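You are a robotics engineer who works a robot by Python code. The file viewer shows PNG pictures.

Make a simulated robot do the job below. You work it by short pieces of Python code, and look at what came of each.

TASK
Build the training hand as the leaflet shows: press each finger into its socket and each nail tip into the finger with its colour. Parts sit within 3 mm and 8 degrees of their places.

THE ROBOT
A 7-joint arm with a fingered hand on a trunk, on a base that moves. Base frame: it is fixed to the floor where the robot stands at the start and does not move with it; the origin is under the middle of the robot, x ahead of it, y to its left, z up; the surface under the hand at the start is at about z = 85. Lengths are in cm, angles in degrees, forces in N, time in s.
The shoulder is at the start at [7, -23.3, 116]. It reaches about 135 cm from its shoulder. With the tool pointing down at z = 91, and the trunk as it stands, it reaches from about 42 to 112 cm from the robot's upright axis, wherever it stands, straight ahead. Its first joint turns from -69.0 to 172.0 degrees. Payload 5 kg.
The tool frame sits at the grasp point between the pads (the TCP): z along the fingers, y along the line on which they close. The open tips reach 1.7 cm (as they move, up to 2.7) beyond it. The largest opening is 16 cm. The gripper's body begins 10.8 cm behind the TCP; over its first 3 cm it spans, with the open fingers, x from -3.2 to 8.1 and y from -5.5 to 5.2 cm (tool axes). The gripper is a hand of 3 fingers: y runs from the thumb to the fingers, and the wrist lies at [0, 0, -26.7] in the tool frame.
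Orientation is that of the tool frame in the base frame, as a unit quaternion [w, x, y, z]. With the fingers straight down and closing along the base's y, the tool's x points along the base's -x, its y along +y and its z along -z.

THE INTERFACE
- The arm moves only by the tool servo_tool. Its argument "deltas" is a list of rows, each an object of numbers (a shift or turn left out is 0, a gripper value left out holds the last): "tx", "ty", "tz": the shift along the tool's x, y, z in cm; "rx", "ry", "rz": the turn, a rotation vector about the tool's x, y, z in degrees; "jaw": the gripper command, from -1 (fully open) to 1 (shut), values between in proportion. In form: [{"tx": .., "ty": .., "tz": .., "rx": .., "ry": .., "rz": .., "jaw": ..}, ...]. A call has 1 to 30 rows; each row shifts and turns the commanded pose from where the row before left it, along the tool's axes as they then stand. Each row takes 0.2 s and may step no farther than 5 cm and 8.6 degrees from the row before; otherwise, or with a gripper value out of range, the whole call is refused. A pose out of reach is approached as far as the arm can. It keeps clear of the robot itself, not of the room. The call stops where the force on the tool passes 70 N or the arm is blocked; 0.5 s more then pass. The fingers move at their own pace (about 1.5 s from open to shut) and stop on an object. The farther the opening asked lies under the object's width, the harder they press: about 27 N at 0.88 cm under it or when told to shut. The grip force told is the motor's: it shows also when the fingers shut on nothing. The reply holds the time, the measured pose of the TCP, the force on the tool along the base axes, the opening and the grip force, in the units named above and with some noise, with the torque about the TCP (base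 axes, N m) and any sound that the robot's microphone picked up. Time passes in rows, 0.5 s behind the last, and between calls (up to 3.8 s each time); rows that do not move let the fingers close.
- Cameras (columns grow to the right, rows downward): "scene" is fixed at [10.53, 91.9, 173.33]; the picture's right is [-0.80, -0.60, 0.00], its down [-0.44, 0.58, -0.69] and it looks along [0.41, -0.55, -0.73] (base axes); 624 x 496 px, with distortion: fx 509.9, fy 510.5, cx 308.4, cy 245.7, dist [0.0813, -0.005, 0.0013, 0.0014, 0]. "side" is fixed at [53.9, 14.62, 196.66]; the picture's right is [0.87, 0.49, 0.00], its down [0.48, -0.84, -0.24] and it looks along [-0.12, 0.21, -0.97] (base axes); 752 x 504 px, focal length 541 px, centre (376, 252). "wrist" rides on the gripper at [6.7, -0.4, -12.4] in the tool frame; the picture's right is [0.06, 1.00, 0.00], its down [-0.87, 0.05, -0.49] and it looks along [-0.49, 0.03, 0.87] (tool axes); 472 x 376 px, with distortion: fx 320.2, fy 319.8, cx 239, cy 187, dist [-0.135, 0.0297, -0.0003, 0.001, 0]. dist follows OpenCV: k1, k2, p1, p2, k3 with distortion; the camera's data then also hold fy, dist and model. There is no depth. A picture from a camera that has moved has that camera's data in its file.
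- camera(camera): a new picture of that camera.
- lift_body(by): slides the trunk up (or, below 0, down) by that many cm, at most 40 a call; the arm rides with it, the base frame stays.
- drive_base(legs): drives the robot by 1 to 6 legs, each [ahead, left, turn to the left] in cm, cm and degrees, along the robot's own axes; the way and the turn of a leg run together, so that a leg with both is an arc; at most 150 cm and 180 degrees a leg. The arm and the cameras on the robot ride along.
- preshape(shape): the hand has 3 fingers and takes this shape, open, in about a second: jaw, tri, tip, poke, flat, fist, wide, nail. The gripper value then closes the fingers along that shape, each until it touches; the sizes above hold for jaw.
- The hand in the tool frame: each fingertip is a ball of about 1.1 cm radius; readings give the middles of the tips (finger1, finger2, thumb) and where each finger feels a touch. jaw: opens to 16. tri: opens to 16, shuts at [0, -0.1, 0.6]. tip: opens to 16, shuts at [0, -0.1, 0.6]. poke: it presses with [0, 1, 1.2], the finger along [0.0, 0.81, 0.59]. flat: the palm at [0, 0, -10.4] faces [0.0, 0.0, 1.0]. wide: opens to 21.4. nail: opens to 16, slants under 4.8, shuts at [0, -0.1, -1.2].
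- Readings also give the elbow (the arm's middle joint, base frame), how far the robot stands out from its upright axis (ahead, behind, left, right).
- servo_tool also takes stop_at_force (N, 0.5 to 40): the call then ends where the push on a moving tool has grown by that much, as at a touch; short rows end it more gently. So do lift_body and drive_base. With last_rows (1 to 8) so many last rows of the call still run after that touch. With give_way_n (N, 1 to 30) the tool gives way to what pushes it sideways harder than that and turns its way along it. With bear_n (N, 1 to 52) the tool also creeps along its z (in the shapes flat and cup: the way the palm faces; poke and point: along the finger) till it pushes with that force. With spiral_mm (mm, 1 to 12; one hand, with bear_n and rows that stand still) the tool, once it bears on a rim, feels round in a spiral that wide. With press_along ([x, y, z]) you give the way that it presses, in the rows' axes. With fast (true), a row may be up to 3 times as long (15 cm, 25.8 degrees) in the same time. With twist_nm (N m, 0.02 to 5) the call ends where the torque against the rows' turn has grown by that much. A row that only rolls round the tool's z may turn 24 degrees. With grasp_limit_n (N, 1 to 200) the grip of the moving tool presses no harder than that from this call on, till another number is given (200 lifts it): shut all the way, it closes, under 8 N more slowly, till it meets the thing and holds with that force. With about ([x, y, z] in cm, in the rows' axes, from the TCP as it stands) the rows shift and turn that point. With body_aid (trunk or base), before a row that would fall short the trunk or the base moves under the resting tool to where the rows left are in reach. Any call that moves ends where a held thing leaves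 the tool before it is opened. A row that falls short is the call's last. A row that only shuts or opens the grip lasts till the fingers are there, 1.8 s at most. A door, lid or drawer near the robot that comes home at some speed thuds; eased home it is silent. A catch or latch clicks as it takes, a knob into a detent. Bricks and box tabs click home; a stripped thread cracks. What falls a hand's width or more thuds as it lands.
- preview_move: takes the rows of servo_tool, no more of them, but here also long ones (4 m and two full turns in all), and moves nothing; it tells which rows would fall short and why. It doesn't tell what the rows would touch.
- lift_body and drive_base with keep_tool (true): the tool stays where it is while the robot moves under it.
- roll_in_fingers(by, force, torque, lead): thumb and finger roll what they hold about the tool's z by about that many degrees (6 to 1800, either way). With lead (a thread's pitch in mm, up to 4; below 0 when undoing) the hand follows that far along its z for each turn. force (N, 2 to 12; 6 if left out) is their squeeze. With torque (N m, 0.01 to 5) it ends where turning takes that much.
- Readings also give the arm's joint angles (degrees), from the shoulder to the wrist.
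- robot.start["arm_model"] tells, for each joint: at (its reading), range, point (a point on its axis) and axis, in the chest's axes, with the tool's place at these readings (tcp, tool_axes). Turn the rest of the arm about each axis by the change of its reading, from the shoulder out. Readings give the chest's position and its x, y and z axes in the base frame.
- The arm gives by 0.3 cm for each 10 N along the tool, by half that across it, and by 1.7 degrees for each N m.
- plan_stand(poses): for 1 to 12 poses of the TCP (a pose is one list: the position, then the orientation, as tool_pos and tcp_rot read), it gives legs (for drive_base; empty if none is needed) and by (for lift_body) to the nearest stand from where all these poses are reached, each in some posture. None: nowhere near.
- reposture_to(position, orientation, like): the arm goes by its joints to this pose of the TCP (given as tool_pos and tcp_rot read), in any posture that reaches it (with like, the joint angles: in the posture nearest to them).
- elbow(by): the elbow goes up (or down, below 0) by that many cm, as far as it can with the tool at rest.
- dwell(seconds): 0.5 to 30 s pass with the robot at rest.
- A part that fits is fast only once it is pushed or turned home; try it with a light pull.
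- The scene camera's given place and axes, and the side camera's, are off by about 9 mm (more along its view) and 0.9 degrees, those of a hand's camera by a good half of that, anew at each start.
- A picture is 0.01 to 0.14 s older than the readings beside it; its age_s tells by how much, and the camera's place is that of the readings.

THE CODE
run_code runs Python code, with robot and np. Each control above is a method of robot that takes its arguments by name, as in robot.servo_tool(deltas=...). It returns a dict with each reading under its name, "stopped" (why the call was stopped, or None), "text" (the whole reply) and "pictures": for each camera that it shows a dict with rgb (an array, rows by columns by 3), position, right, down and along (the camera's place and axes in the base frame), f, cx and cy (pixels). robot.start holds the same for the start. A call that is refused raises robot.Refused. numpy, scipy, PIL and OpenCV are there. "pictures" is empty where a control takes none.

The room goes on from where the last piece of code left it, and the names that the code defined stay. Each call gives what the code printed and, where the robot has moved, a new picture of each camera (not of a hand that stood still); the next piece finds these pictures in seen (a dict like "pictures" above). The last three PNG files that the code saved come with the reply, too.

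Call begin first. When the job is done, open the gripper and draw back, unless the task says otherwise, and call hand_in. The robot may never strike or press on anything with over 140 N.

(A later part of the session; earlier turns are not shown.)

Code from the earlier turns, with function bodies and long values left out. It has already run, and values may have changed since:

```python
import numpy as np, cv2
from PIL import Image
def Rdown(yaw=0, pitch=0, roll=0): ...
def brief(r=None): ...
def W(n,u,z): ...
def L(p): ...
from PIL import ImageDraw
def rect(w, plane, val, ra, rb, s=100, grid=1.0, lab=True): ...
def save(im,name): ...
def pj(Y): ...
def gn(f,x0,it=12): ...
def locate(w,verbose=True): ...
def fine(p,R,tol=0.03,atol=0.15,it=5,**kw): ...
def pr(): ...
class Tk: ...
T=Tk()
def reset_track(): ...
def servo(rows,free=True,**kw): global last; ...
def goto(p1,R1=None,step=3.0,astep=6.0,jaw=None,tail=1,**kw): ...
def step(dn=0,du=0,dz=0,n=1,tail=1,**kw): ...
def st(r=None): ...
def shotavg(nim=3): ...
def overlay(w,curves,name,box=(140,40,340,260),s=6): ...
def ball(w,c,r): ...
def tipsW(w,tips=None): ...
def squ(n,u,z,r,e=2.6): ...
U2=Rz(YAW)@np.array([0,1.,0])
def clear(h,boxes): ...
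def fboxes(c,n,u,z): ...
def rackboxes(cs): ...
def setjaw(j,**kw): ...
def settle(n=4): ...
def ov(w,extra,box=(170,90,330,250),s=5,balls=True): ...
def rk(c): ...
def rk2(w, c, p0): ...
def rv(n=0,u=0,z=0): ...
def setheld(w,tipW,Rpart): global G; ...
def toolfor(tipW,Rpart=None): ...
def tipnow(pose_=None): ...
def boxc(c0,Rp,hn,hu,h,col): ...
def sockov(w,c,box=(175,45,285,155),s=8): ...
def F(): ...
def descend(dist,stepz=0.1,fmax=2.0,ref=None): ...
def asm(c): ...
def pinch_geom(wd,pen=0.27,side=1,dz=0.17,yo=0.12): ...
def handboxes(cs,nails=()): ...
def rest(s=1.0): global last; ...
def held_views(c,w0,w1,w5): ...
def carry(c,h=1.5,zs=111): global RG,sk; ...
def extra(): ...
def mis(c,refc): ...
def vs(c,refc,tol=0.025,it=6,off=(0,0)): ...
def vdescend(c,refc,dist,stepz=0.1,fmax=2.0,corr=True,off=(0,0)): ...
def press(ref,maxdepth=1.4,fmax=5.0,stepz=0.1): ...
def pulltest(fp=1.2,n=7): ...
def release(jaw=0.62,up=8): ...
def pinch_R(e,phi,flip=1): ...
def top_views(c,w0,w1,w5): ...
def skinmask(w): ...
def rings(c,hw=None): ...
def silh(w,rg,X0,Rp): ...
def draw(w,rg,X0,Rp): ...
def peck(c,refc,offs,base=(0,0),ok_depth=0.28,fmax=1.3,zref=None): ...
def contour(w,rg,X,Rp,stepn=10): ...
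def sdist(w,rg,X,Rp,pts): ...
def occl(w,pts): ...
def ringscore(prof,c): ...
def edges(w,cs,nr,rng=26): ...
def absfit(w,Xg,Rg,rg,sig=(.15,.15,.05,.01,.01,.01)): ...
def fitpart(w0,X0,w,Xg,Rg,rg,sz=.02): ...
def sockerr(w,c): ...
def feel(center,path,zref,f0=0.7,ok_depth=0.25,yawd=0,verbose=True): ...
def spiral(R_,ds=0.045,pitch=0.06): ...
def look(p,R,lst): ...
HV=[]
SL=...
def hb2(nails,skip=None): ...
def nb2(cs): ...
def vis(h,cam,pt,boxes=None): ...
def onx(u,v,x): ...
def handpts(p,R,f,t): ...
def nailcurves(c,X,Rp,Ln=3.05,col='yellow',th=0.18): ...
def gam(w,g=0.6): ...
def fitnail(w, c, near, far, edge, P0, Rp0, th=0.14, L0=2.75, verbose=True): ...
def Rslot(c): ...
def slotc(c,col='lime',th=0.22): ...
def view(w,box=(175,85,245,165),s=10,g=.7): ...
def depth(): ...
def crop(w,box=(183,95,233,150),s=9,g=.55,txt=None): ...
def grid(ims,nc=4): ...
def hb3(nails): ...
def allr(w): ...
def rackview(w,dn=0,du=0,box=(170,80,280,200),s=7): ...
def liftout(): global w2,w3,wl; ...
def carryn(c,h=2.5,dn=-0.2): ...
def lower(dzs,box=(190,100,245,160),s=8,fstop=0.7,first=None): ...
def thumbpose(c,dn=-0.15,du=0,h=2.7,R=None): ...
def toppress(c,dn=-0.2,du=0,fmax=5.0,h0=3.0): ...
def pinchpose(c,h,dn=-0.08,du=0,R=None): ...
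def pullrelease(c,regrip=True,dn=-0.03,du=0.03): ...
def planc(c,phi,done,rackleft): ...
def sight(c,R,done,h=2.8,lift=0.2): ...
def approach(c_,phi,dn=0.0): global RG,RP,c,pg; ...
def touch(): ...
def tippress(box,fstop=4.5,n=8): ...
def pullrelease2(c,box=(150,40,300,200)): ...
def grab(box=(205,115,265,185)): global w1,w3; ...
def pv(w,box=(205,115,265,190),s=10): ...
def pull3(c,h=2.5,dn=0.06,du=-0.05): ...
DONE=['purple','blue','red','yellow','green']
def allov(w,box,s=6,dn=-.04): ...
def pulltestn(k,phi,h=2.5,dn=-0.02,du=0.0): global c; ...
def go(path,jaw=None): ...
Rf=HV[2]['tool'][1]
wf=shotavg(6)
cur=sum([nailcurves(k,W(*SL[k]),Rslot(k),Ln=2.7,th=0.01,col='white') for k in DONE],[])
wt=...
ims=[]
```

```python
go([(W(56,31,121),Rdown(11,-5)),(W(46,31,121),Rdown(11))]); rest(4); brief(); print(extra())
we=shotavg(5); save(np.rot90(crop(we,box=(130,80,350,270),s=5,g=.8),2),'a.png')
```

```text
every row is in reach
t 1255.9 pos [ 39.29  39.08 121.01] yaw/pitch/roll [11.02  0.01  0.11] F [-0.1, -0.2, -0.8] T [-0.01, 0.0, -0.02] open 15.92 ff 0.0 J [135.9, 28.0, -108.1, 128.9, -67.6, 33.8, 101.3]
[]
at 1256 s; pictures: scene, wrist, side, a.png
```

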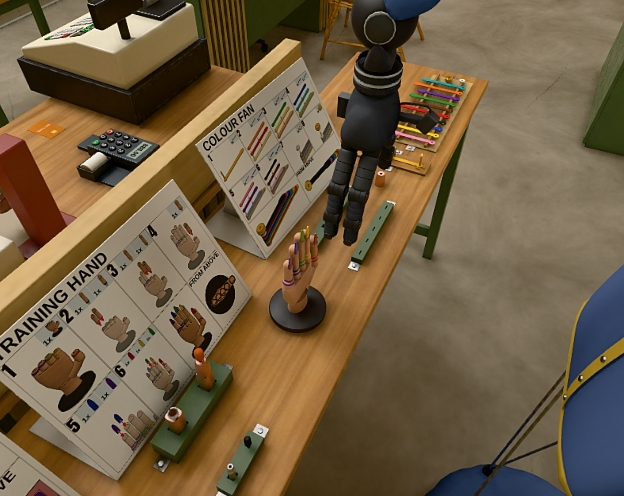

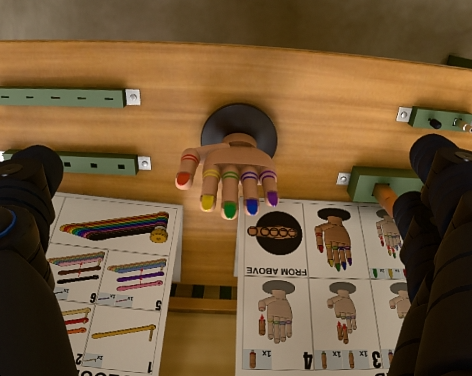

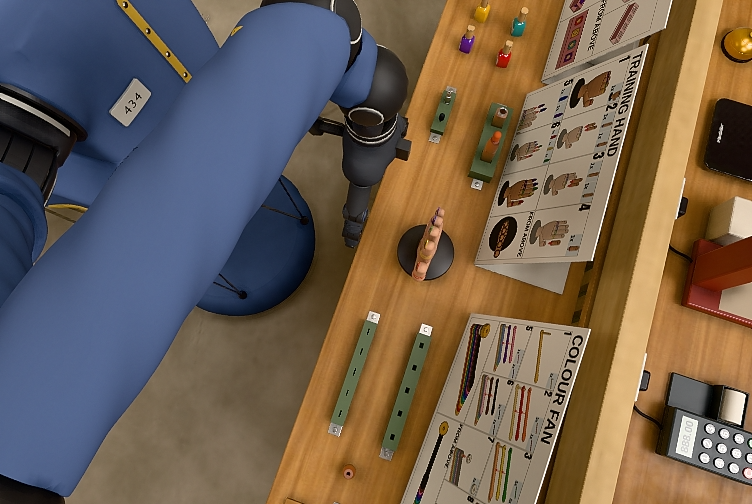

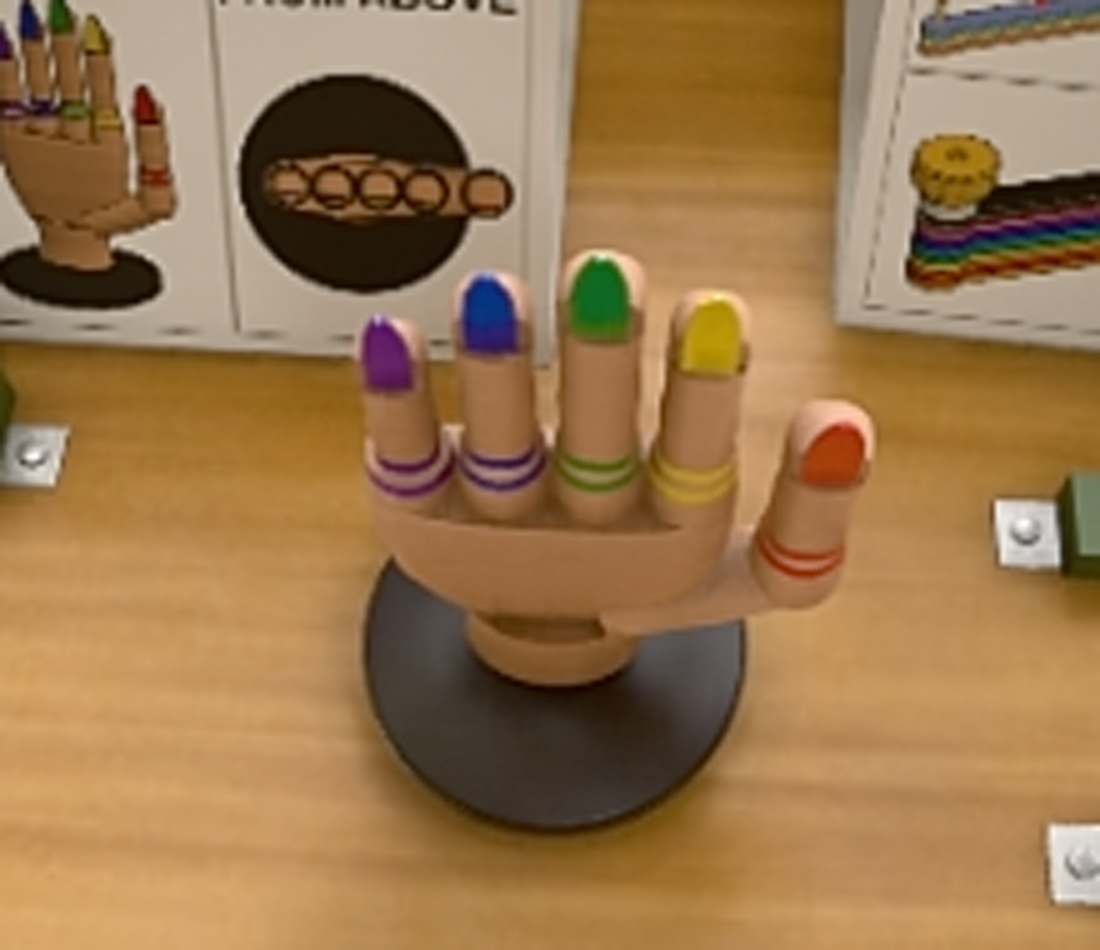

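Request:
hand_in()

```text
Handed in.
```

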